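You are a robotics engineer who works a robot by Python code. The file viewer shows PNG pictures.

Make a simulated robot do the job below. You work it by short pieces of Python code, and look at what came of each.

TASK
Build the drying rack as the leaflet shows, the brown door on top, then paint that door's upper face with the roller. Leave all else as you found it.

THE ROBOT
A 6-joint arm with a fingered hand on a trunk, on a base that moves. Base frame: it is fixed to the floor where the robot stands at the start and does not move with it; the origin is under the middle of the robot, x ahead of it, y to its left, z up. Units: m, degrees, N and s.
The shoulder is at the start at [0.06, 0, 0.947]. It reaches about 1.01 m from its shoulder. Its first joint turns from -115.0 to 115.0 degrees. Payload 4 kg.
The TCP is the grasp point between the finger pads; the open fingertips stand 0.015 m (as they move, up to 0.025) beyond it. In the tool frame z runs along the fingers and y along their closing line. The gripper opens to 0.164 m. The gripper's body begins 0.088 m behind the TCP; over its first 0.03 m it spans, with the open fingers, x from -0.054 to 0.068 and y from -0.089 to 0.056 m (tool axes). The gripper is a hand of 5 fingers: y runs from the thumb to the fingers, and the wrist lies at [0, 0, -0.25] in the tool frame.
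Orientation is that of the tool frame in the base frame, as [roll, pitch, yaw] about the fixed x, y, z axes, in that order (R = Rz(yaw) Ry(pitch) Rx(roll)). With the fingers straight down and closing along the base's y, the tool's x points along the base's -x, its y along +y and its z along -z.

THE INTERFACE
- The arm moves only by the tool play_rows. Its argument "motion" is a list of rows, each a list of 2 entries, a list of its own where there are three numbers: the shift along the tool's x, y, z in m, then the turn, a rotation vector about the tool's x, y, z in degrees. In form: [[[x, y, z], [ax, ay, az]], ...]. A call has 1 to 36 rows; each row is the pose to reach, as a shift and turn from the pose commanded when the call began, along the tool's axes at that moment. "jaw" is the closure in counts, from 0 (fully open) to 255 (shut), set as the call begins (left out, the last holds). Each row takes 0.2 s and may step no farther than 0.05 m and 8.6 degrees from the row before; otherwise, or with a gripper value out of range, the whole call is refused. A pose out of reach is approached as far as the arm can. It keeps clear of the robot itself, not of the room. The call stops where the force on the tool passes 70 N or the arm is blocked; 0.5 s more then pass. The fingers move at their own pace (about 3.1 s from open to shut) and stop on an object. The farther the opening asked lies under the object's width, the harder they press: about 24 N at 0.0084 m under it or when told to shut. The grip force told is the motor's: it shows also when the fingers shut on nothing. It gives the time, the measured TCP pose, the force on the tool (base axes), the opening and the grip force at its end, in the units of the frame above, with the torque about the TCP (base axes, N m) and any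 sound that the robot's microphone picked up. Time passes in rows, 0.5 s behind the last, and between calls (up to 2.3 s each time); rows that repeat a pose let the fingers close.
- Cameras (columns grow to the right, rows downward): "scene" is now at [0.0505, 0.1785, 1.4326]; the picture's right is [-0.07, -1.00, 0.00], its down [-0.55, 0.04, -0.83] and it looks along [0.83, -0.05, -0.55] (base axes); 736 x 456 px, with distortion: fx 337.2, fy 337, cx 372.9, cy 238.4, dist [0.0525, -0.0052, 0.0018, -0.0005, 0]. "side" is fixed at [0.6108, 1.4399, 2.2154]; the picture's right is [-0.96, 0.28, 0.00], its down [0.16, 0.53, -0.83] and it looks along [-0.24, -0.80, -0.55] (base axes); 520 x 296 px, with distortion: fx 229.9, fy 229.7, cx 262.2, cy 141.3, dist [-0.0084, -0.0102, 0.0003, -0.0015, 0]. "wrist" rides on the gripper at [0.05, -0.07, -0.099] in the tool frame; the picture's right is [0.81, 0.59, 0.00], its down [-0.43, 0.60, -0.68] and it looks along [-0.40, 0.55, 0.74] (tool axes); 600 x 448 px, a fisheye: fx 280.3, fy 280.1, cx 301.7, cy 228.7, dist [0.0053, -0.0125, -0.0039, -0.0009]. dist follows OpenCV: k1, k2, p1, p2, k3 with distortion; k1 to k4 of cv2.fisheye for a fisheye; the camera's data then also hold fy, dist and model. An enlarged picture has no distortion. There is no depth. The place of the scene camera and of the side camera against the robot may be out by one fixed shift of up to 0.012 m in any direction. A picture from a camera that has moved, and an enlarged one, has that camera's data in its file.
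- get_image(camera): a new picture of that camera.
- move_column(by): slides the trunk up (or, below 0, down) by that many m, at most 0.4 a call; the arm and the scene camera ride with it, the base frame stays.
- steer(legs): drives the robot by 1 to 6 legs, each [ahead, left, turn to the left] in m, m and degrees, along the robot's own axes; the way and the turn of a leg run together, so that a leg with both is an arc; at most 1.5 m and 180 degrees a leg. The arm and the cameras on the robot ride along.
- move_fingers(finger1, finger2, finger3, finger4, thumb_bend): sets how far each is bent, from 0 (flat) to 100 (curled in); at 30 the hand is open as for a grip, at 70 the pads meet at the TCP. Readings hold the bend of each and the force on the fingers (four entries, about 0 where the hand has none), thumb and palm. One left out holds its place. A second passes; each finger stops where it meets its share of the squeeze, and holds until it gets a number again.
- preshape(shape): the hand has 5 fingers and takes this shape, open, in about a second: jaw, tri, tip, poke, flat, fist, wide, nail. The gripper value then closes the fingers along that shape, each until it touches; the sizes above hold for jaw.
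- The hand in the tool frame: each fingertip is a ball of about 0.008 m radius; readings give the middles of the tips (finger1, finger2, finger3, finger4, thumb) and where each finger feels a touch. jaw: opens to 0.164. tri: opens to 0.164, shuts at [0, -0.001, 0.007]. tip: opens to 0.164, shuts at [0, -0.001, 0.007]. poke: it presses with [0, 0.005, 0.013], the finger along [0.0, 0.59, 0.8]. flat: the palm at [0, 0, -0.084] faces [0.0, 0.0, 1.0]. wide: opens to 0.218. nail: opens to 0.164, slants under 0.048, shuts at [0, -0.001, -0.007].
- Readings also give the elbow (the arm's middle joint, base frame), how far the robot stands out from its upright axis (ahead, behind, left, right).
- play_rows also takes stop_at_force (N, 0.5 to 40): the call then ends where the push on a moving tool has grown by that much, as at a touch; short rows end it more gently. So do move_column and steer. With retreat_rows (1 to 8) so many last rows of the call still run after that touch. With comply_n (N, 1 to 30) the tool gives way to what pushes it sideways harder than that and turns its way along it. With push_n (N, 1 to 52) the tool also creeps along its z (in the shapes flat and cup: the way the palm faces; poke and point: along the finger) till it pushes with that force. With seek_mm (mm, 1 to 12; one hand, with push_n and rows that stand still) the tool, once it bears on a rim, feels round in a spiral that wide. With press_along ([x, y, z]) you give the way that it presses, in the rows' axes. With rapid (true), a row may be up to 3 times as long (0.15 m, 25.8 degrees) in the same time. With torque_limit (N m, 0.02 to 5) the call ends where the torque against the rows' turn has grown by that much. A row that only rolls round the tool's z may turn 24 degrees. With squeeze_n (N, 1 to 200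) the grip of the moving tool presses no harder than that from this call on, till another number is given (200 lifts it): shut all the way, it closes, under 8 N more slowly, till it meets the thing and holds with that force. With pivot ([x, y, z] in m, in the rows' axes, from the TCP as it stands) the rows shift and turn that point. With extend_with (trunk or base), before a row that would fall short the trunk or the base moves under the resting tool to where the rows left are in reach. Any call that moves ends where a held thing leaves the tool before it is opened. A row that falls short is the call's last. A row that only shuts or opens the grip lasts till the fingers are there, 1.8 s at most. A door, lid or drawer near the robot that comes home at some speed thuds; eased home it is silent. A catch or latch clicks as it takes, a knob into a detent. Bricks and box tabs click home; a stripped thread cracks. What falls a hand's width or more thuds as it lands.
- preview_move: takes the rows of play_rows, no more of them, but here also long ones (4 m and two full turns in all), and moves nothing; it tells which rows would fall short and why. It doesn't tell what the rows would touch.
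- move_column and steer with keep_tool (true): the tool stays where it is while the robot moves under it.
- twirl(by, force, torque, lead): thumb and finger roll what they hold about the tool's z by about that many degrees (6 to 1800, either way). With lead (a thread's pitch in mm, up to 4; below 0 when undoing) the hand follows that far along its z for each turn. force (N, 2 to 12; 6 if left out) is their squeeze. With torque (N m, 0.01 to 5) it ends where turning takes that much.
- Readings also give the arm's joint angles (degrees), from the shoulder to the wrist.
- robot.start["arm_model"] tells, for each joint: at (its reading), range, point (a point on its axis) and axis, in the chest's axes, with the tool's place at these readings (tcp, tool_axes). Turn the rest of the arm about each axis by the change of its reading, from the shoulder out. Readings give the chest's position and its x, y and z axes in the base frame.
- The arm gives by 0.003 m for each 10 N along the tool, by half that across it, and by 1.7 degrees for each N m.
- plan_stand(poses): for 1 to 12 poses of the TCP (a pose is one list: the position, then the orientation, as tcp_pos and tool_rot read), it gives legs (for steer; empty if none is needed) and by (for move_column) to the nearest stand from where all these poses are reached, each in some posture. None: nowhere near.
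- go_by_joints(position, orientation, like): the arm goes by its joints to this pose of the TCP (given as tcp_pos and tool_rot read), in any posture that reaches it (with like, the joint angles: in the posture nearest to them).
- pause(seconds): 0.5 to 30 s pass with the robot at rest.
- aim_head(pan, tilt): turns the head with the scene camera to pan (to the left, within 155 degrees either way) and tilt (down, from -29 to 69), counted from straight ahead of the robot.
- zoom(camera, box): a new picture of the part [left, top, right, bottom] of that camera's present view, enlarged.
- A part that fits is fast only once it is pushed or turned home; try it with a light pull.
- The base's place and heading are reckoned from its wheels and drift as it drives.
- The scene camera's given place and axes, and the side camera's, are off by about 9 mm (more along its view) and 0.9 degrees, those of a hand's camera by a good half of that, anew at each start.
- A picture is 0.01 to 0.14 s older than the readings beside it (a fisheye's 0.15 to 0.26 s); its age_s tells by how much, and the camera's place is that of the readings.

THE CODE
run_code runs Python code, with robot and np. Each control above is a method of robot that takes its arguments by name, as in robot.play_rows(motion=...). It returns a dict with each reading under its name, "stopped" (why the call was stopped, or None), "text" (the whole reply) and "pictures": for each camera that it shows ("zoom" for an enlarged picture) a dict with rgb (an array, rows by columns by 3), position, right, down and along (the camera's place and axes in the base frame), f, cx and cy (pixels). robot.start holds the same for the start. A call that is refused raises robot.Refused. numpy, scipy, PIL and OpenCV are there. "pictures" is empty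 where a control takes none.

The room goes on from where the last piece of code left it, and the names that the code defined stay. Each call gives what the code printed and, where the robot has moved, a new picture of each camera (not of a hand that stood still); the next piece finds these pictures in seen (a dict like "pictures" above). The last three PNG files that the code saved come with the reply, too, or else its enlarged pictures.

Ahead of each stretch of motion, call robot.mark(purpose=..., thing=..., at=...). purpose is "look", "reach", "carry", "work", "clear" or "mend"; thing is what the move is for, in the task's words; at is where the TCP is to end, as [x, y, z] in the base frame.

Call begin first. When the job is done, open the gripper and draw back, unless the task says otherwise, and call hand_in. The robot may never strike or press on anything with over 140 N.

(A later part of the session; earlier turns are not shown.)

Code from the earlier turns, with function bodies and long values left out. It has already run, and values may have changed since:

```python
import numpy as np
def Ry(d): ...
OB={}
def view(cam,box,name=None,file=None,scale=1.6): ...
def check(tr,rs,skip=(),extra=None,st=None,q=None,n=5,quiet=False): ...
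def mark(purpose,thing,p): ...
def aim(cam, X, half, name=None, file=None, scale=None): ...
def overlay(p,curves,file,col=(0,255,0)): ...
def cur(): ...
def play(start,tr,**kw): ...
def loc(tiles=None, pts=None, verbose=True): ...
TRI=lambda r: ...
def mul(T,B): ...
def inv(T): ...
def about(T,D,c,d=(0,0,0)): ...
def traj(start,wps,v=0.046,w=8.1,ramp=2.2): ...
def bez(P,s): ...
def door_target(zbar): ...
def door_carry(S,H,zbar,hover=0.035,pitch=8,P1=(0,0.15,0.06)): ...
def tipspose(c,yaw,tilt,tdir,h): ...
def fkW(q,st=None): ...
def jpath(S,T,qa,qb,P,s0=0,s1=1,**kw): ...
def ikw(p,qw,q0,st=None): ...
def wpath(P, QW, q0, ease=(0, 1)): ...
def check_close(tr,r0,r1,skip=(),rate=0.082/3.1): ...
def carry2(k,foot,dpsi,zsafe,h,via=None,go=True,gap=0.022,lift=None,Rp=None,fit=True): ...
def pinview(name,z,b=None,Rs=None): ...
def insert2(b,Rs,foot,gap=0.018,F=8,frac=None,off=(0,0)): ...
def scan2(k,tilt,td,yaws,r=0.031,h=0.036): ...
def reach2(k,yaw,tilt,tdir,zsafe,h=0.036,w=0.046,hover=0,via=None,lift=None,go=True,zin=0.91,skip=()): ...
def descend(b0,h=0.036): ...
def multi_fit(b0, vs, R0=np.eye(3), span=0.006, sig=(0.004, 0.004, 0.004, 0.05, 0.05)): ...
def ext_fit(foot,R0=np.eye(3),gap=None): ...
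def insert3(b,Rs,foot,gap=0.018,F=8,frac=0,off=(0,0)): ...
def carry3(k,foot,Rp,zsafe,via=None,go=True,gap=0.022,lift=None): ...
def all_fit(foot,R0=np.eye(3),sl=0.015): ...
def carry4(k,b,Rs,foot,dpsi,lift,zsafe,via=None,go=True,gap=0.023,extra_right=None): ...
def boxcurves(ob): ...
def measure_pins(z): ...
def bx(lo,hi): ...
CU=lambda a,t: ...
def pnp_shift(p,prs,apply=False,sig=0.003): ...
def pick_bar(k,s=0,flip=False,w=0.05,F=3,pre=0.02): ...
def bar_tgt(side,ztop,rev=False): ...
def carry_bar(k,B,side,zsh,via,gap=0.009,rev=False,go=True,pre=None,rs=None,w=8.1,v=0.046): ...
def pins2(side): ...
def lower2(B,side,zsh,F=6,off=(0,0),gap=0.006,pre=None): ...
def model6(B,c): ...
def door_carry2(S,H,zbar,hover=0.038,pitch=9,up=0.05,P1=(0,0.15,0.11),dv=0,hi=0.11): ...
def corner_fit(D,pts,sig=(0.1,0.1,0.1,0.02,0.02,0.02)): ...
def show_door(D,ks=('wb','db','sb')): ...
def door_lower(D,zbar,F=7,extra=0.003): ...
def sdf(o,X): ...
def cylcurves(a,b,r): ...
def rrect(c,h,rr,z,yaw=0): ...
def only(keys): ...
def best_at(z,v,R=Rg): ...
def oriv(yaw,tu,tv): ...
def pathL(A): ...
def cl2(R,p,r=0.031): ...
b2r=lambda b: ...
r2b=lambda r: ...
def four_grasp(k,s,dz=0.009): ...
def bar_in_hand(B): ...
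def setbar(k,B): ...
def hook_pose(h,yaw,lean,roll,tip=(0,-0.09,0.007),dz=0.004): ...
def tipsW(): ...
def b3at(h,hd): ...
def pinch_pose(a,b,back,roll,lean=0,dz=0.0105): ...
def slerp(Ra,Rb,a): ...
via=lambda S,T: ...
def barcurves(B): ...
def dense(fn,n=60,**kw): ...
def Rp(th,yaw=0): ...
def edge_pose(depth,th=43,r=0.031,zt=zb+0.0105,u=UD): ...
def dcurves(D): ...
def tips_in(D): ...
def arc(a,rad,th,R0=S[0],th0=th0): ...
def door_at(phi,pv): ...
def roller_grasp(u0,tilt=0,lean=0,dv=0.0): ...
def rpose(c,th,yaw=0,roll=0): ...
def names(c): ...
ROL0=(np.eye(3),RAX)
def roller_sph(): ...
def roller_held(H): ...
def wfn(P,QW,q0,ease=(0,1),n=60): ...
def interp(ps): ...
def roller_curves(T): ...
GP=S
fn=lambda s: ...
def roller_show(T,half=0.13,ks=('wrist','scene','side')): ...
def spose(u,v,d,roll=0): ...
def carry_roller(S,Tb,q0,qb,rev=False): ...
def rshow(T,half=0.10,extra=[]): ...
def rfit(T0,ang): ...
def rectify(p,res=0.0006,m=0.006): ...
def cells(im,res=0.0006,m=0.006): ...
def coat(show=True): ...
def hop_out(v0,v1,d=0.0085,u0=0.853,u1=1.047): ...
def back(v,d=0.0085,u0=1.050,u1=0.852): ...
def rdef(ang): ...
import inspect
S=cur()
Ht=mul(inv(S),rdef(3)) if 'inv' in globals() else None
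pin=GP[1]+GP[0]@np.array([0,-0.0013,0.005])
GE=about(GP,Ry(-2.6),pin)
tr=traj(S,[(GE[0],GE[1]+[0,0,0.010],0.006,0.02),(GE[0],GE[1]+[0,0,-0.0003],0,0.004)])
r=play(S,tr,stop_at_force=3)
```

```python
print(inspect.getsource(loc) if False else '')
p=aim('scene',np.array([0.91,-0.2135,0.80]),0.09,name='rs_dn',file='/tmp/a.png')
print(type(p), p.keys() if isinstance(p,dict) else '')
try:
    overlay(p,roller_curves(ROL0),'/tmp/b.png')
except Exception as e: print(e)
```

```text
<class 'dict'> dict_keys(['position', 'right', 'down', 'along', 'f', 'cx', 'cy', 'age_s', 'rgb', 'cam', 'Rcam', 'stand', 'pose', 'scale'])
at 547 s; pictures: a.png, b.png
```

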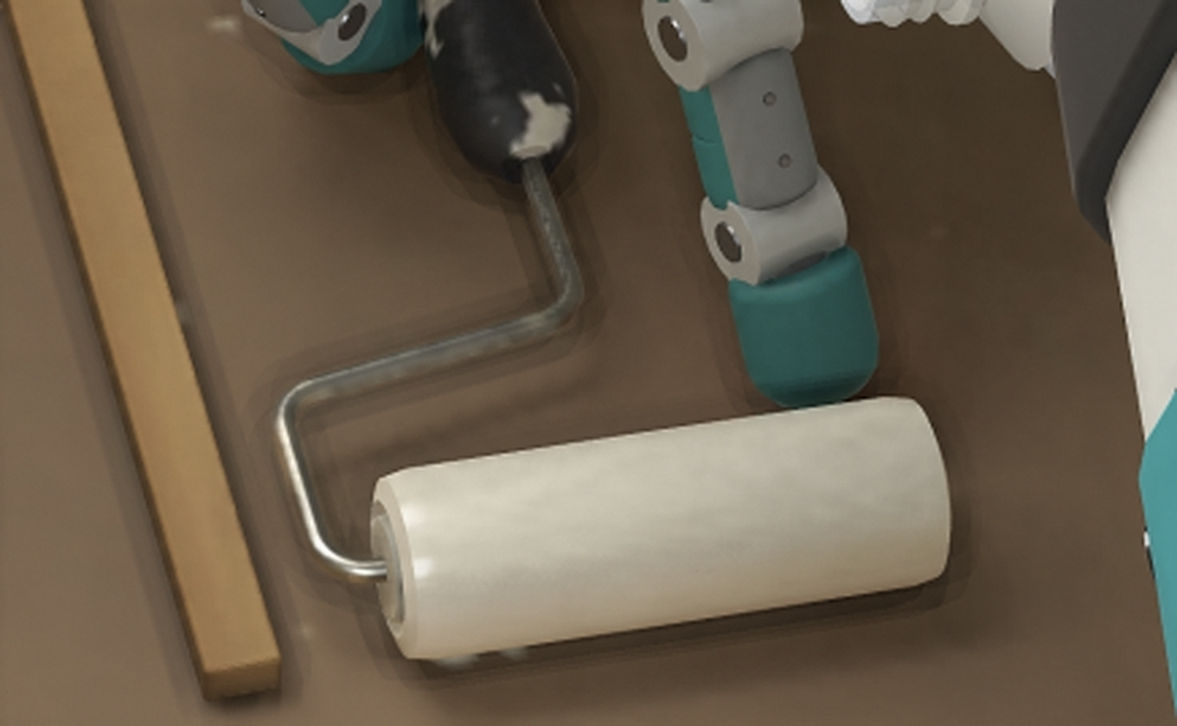

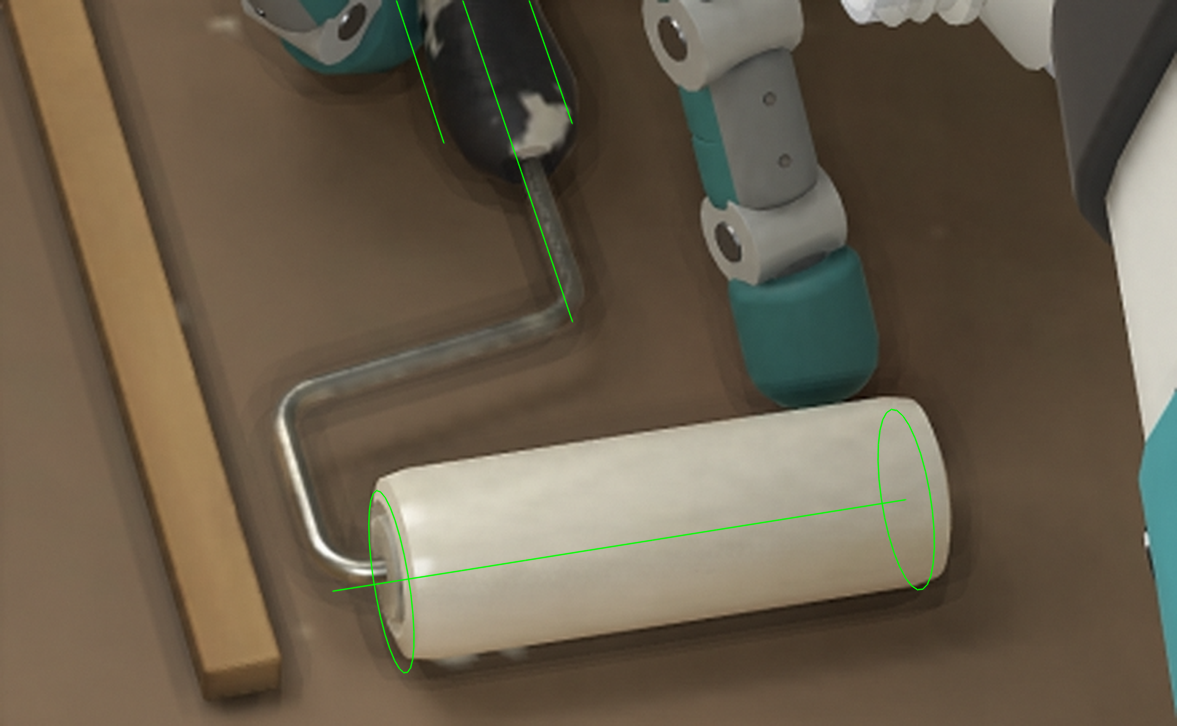

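```python
mark('clear','roller',GE[1])
r=robot.move_fingers(finger2=63,finger3=63,thumb_bend=61.5)
print(r['text'])
S=cur();print(S);print(tipsW())
up1=S[1]+[0,0,0.075]
end=np.array([0.84,-0.20,1.03])
trU=traj(S,[(S[0],S[1]+[0.001,0.001,0.10],0.03,0.04),(S[0],end,0)])
print([np.round(t[1],3).tolist() for t in trU])
print(check(trU,TRI(0.027)))
```

```text
t: 548.6
tcp_pos: [1.0241, 0.038, 0.8049]
tool_rot: [-179.8, 0.1, -165.5]
force: [-1.0, -0.5, 3.5]
mean force: [0.13, 0.26, 0.43]
ft_torque: [0.04, 0.0, -0.03]
grip_width: 0.0853
grip_force: 1.6
shape: fingers
bend: [17.0, 63.0, 63.0, 17.0, 61.0]
finger forces: [0.0, 2.2, 0.5, 0.0, 0.0, 0.0]
fingertips: [[0.0999, -0.0321, 0.0009], [0.0132, 0.0179, 0.0071], [-0.0141, 0.0174, 0.0065], [-0.1003, -0.0317, 0.0006], [-0.0005, -0.0258, 0.0066]]
touch: [-, [0.0117, 0.0168, 0.0167], [-0.0089, 0.0195, 0.0162], -, -]
joint angles: [6.2, 61.2, 0.0, 65.3, -0.2, 53.2, -96.1]
elbow: [0.677, -0.0125, 1.2651]
trunk travel left (down, up): [-0.658, 0.332]
robot x, y, heading: [0.2939, -0.0774, 14.4]
stands out: [0.848, 0.345, 0.321, 0.308]
chest position: [0.297, -0.0717, 1.1302]
chest axes: [[0.9685, 0.2492, -0.0022], [-0.2492, 0.9685, -0.0006], [0.0019, 0.0011, 1.0]]
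head pan, tilt: [-12.0, 52.0]
(array([[-1.    , -0.001 ,  0.0017],
       [-0.001 ,  1.    , -0.0034],
       [-0.0017, -0.0034, -1.    ]]), array([ 1.0053, -0.2133,  0.8035]))
[[ 0.9055 -0.2455  0.8025]
 [ 0.9965 -0.2007  0.7983]
 [ 1.0151 -0.2     0.7978]
 [ 1.1057 -0.2449  0.8032]
 [ 1.0053 -0.2296  0.7967]]
[[1.005, -0.213, 0.812], [1.006, -0.213, 0.837], [1.006, -0.213, 0.874], [0.998, -0.212, 0.903], [0.975, -0.21, 0.927], [0.94, -0.207, 0.954], [0.905, -0.205, 0.981], [0.871, -0.202, 1.007], [0.848, -0.201, 1.024], [0.84, -0.2, 1.03]]
10 rows; ik err 0.0 qmin [  6.  18.  66.  -0.  54. -97.] qmax [  7.  61. 104.  -0.  60. -96.] dq 9.0 
   [(0.0075, 'tray', 'f5', 0), (0.0087, 'bench', 't2', 0), (0.0217, 'stick2', 'f2', 0), (0.0566, 'sample', 't4', 3), (0.0717, 'wall', 't4', 2)]
(np.float64(4.2127841577128485e-10), [(0.0075, 'tray', 'f5', 0), (0.0087, 'bench', 't2', 0), (0.0217, 'stick2', 'f2', 0), (0.0566, 'sample', 't4', 3), (0.0717, 'wall', 't4', 2)], array([  6.764 ,  17.5426, 103.5754,  -0.221 ,  58.8008, -96.6225]))
at 549 s; pictures: scene, wrist, side
```

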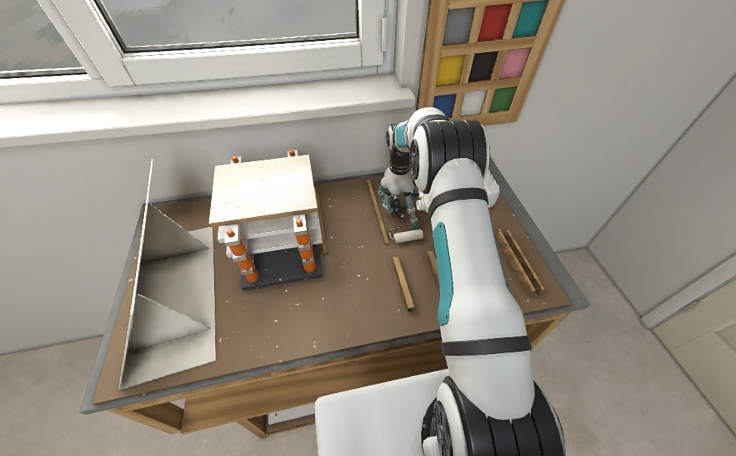

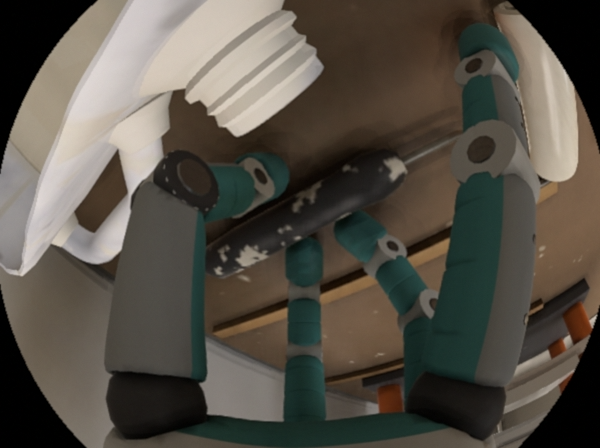

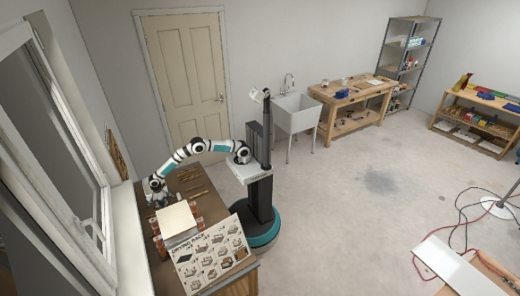

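```python
A=(S[0],S[1]+[0.0005,0.001,0.085])
tr1=traj(S,[(A[0],A[1],0,0.036)])
end=np.array([0.83,-0.21,1.04])
tr2=traj(A,[(S[0],A[1]+[-0.015,0,0.07],0.04),(S[0],end,0)])
print([np.round(t[1],3).tolist() for t in tr1]);print([np.round(t[1],3).tolist() for t in tr2])
check(tr1,TRI(0.027));check(tr2,TRI(0.05));check(tr2,TRI(0.092));None
print(list(OB.keys()) if isinstance(OB,dict) else OB)
```

```text
[[1.005, -0.213, 0.81], [1.005, -0.213, 0.831], [1.006, -0.213, 0.861], [1.006, -0.212, 0.882], [1.006, -0.212, 0.888]]
[[1.004, -0.212, 0.899], [0.997, -0.212, 0.929], [0.98, -0.212, 0.96], [0.948, -0.212, 0.98], [0.907, -0.211, 1.001], [0.867, -0.211, 1.021], [0.839, -0.21, 1.035], [0.83, -0.21, 1.04]]
5 rows; ik err 0.0 qmin [  6.  54.  66.  -0.  53. -96.] qmax [  6.  61.  67.  -0.  60. -96.] dq 3.0 
   [(0.0071, 'bench', 't2', 0), (0.0072, 'tray', 'f5', 0), (0.0206, 'stick2', 'f2', 0), (0.0537, 'sample', 't4', 4), (0.0719, 'wall', 't4', 4)]
8 rows; ik err 0.0 qmin [  6.  16.  67.  -0.  59. -98.] qmax [  8.  52. 105.  -0.  63. -96.] dq 9.0 
   [(0.0438, 'tray', 't5', 0), (0.0526, 'sample', 't4', 0), (0.0741, 'wall', 't4', 0), (0.0749, 'sill', 'f4', 2), (0.0896, 'stick2', 't2', 0)]
8 rows; ik err 0.0 qmin [  6.  16.  67.  -0.  59. -98.] qmax [  8.  52. 105.  -0.  63. -96.] dq 9.0 
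   [(0.0249, 'tray', 't5', 0), (0.0526, 'sample', 't4', 0), (0.0741, 'wall', 't4', 0), (0.0749, 'sill', 'f4', 2), (0.09, 'stick2', 't2', 0)]
['bench', 'wall', 'sill', 'sample', 'leaf', 'plate', 'stick1', 'stick2', 'tray', 'hold1', 'hold2', 'nr1', 'nl1', 'fl1', 'fr1', 'bl1', 'br1', 'door1', 'fl2', 'fr2', 'nl2', 'nr2', 'bl2', 'br2', 'door2', 'nr3', 'fr3', 'nl3', 'fl3', 'br3', 'bl3', 'bat1', 'bat2', 'door3']
at 549 s; pictures: none, as the robot has not moved
```

```python
mark('clear','roller',end)
r=play(S,tr1)
if not r['stopped']:
    r=play(A,tr2,jaw=0)
print(r['text'])
```

```text
t 549.2 stop stopped in row 1: the held thing left the tool; the commanded pose is now the measured one p [ 1.0051 -0.2138  0.805 ] F [ 0.1 -0.5  0.6] M [-0.01 -0.03  0.  ] w 0.0853 gf 0.2 bend [17.0, 63.0, 63.0, 17.0, 61.0] ff [0.1, 0.4, 0.1, 0.0, 0.0, 0.0] q [  6.2  61.2  65.4  -0.2  53.2 -96.1] chest z 1.1302
   >> ['touch: [-, [0.0137, 0.0171, 0.016], -, -, -]', 'stopped in row 1: the held thing left the tool; the commanded pose is now the measured one']
   off target [ -0.7  -1.5 -83.5]
t: 549.2
tcp_pos: [1.0233, 0.038, 0.8054]
tool_rot: [-179.8, 0.0, -165.6]
force: [0.2, -0.5, 0.6]
ft_torque: [0.0, -0.03, 0.0]
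grip_width: 0.0853
grip_force: 0.2
shape: fingers
bend: [17.0, 63.0, 63.0, 17.0, 61.0]
finger forces: [0.1, 0.4, 0.1, 0.0, 0.0, 0.0]
fingertips: [[0.0999, -0.0321, 0.0009], [0.0132, 0.0179, 0.0071], [-0.0131, 0.0177, 0.007], [-0.1003, -0.0317, 0.0006], [-0.0005, -0.0258, 0.0066]]
touch: [-, [0.0137, 0.0171, 0.016], -, -, -]
joint angles: [6.2, 61.2, 0.0, 65.4, -0.2, 53.2, -96.1]
elbow: [0.6781, -0.0158, 1.2676]
joints allow a turn about the tool's z of: [260.0, -70.0]
trunk travel left (down, up): [-0.658, 0.332]
robot x, y, heading: [0.2939, -0.0774, 14.4]
stands out: [0.847, 0.345, 0.321, 0.308]
chest position: [0.2972, -0.0717, 1.1302]
chest axes: [[0.9685, 0.2491, -0.0023], [-0.2491, 0.9685, -0.0005], [0.0021, 0.0011, 1.0]]
head pan, tilt: [-12.0, 52.0]
stopped in row 1: the held thing left the tool; the commanded pose is now the measured one
at 549 s; pictures: scene, wrist, side
```

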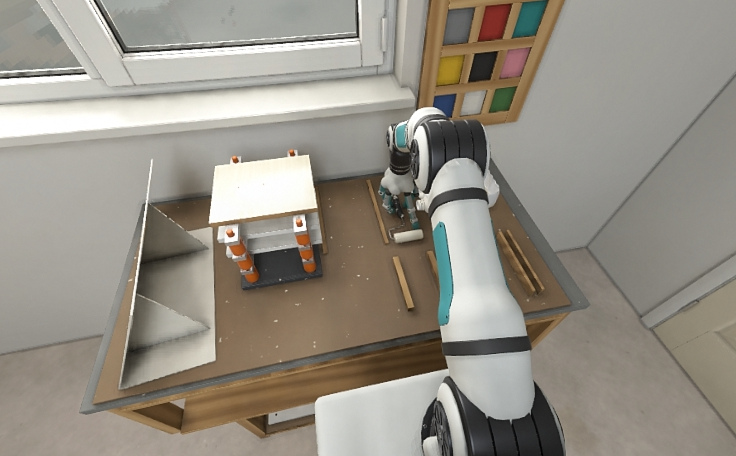

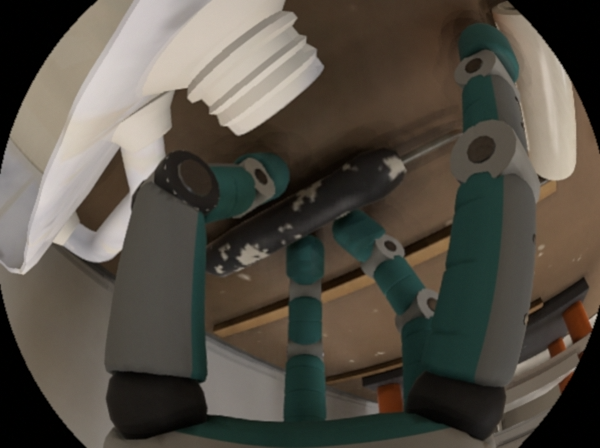

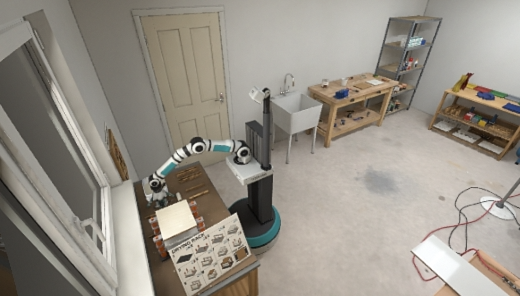

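```python
S=cur()
A=(S[0],S[1]+[0.0005,0.001,0.084])
tr1=traj(S,[(A[0],A[1],0,0.036)])
tr2=traj(A,[(S[0],A[1]+[-0.015,0,0.07],0.04),(S[0],end,0)])
mark('clear','roller',end)
r=play(S,tr1)
if not r['stopped']:
    r=play(A,tr2,jaw=0)
print(r['text'])
```

```text
t 550.7 stop None p [ 1.0058 -0.213   0.8894] F [ 1. -1.  0.] M [-0.01  0.03  0.01] w 0.0853 gf 0.2 bend [17.0, 63.0, 63.0, 17.0, 61.0] ff [0.1, 0.0, 0.0, 0.0, 0.0, 0.0] q [  6.1  53.3  66.5  -0.2  59.9 -96. ] chest z 1.1302
   read-pred [ 0.7 -0.5  1.3] [-0.11 -0.06 -0.03]
   off target [ 0.2 -0.2  0.5]
t 552.7 stop None p [ 0.8296 -0.2098  1.0402] F [-0.8  0.5  0.4] M [ 0.01 -0.    0.  ] w 0.1439 gf 0.1 bend [0.0, 33.0, 33.0, 0.0, 35.0] ff [0.0, 0.0, 0.1, 0.0, 0.0, 0.1] q [  7.8  15.4 104.6  -0.2  59.7 -97.8] chest z 1.13
   read-pred [-1.   0.5 -0.3] [-0.06 -0.04  0.09]
   off target [-0.4  0.2  0.2]
t: 552.7
tcp_pos: [0.852, -0.0018, 1.0401]
tool_rot: [-179.7, 0.1, -165.5]
force: [-0.9, 0.3, 0.4]
ft_torque: [0.01, 0.0, 0.0]
grip_width: 0.1439
grip_force: 0.1
shape: tri
bend: [0.0, 33.0, 33.0, 0.0, 35.0]
finger forces: [0.0, 0.0, 0.1, 0.0, 0.0, 0.1]
fingertips: [[0.1132, -0.0358, -0.0104], [0.0492, 0.0665, 0.0074], [-0.0487, 0.066, 0.0077], [-0.1127, -0.0367, -0.0113], [-0.0005, -0.0827, 0.0061]]
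joint angles: [7.8, 15.4, 0.0, 104.6, -0.2, 59.7, -97.8]
elbow: [0.4827, -0.0423, 1.4592]
joints allow a turn about the tool's z of: [270.0, -70.0]
trunk travel left (down, up): [-0.658, 0.332]
robot x, y, heading: [0.2939, -0.0774, 14.4]
stands out: [0.684, 0.345, 0.321, 0.308]
chest position: [0.2955, -0.0731, 1.13]
chest axes: [[0.9685, 0.2491, -0.0013], [-0.2491, 0.9685, -0.0006], [0.0011, 0.0009, 1.0]]
head pan, tilt: [-12.0, 52.0]
at 553 s; pictures: scene, wrist, side
```

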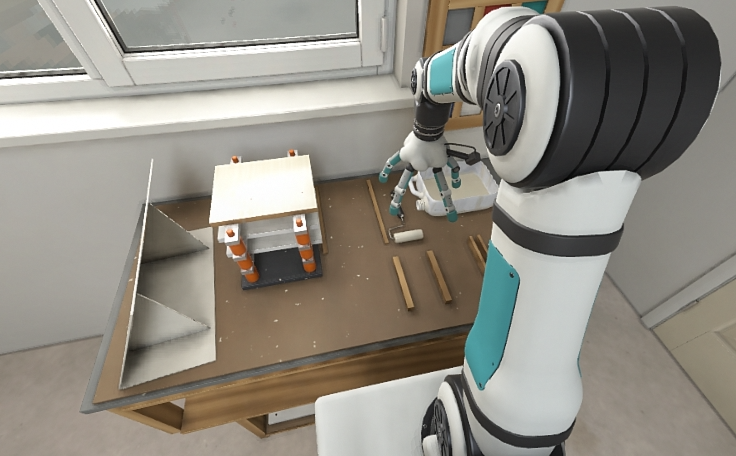

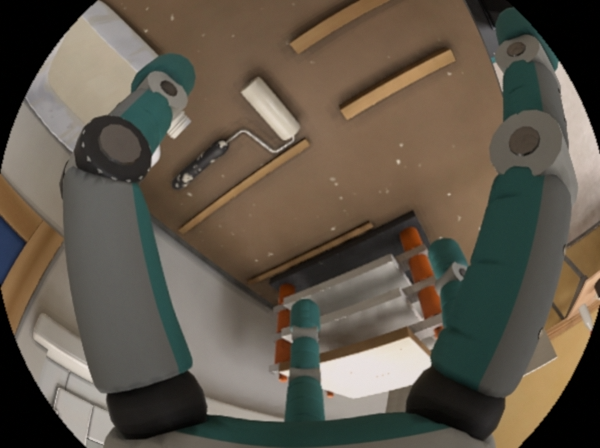

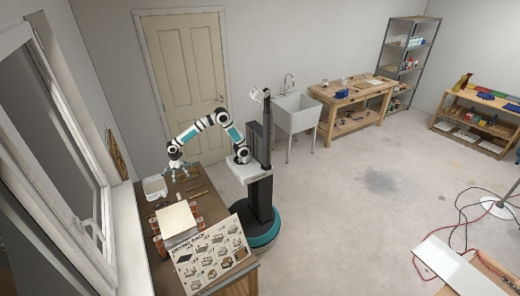

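```python
p1=view('scene',[195,135,345,300],name='fin_rack',file='/tmp/f1.png')
p2=view('scene',[310,150,510,320],name='fin_bench',file='/tmp/f2.png')
p3=view('side',[140,190,260,296],name='fin_side',file='/tmp/f3.png')
```

```text
at 553 s; pictures: f1.png, f2.png, f3.png
```

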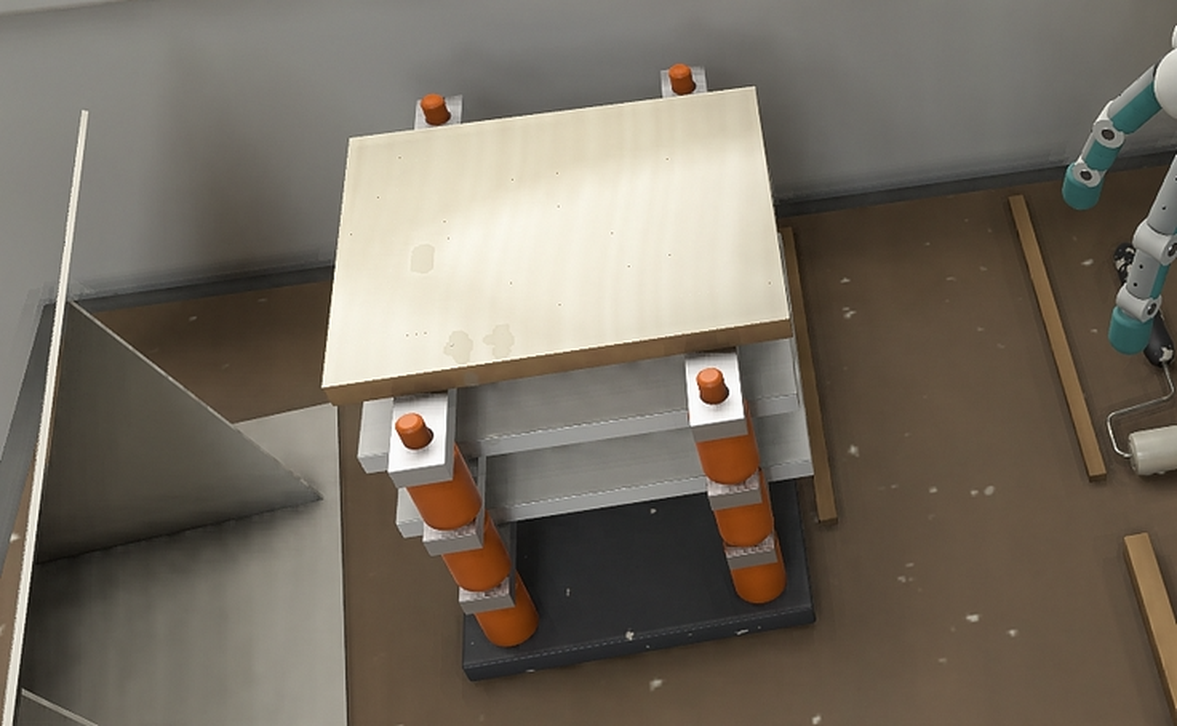

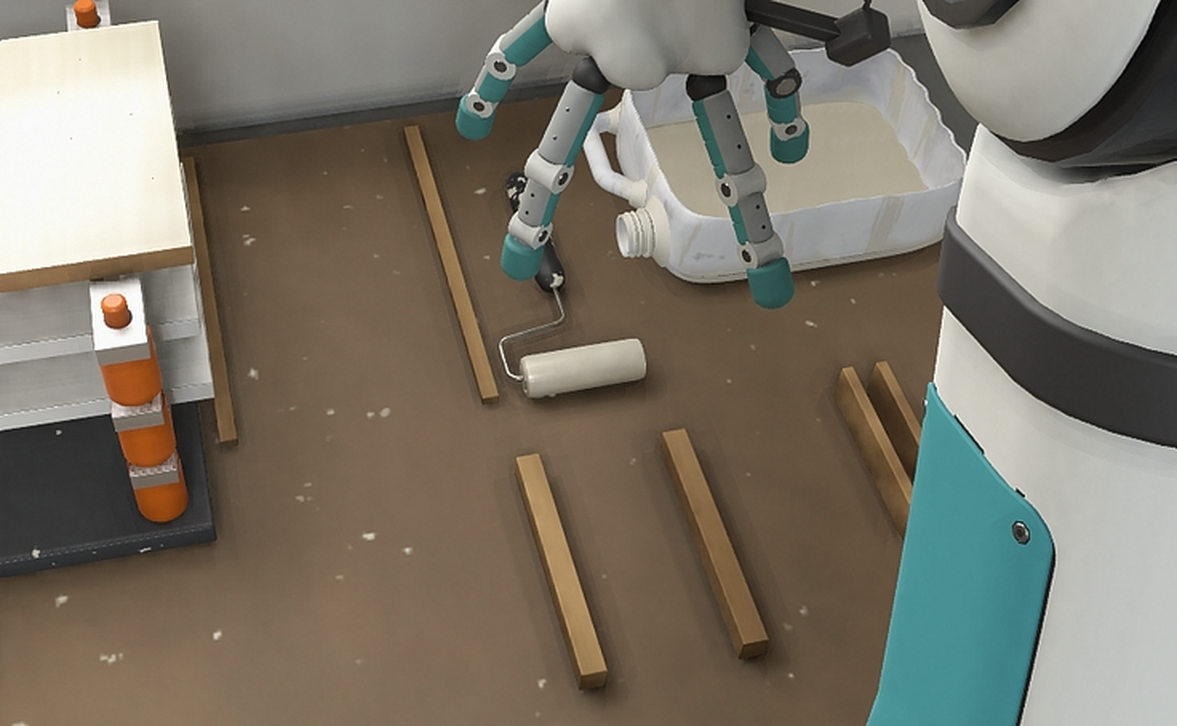

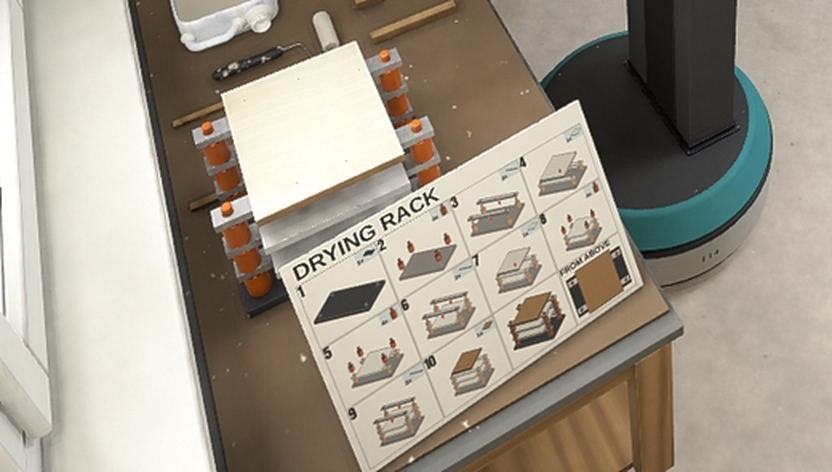

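```python
p1=view('side',[198,212,238,252],name='fin_leaf',file='/tmp/f1.png') if False else view('side',[200,215,240,255],name='fin_leaf0',file='/tmp/f0.png')
p1=view('side',[205,220,240,250],name='x',file='/tmp/f0.png')
print(seen['side']['rgb'].shape)
p1=view('side',[198,236,246,280],name='fin_leaf',file='/tmp/f1.png')
p2=view('side',[150,196,206,244],name='fin_coat_side',file='/tmp/f2.png')
p3=view('scene',[205,150,325,230],name='fin_coat',file='/tmp/f3.png')
```

```text
(296, 520, 3)
at 553 s; pictures: f1.png, f2.png, f3.png
```

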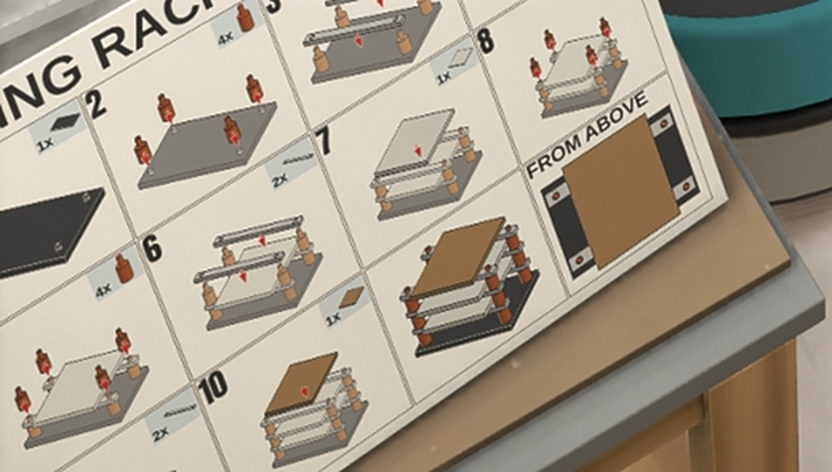

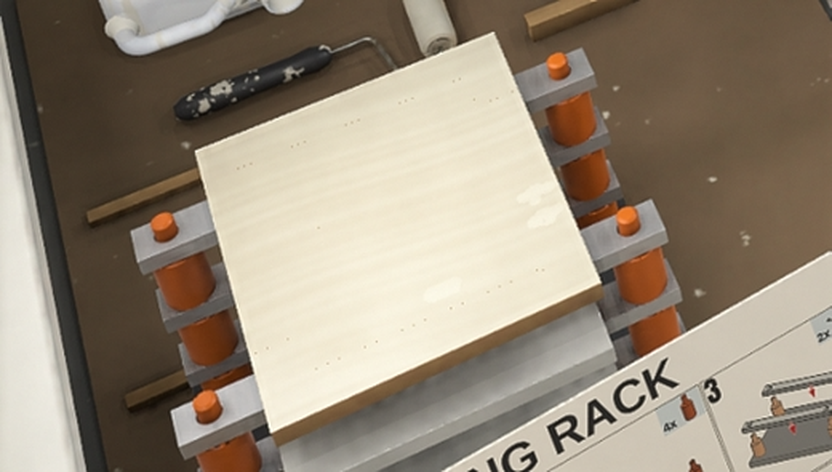

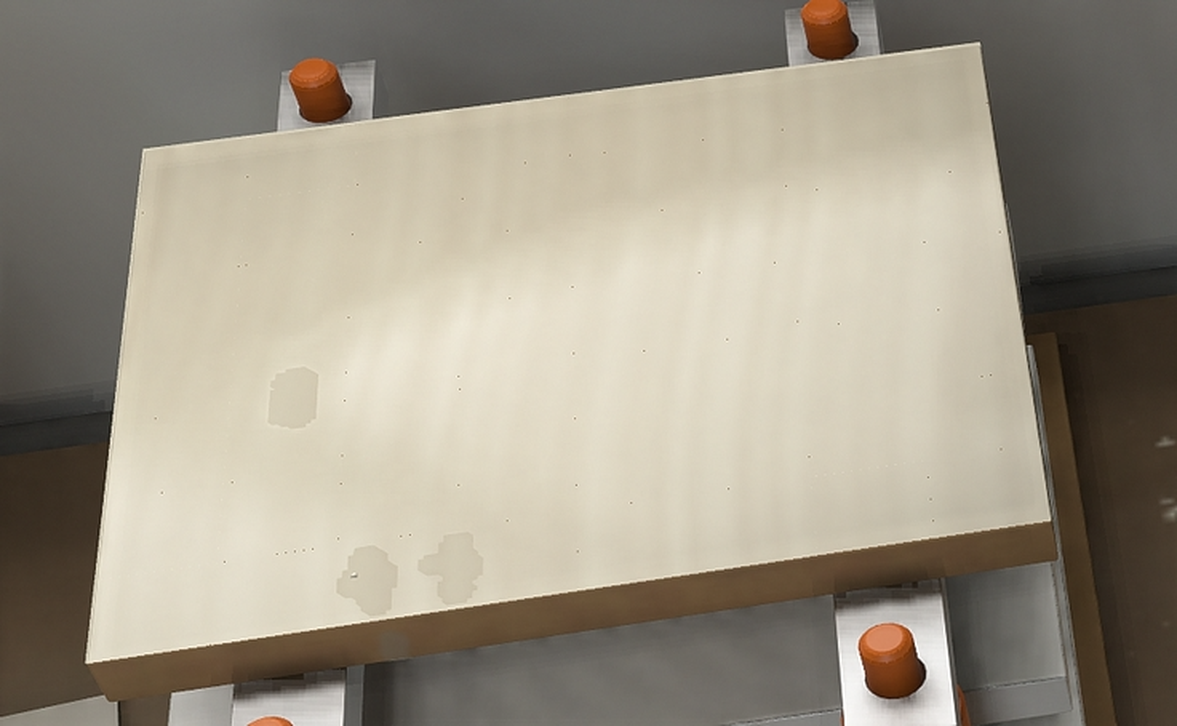

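Request:
hand_in()

```text
Handed in.
```

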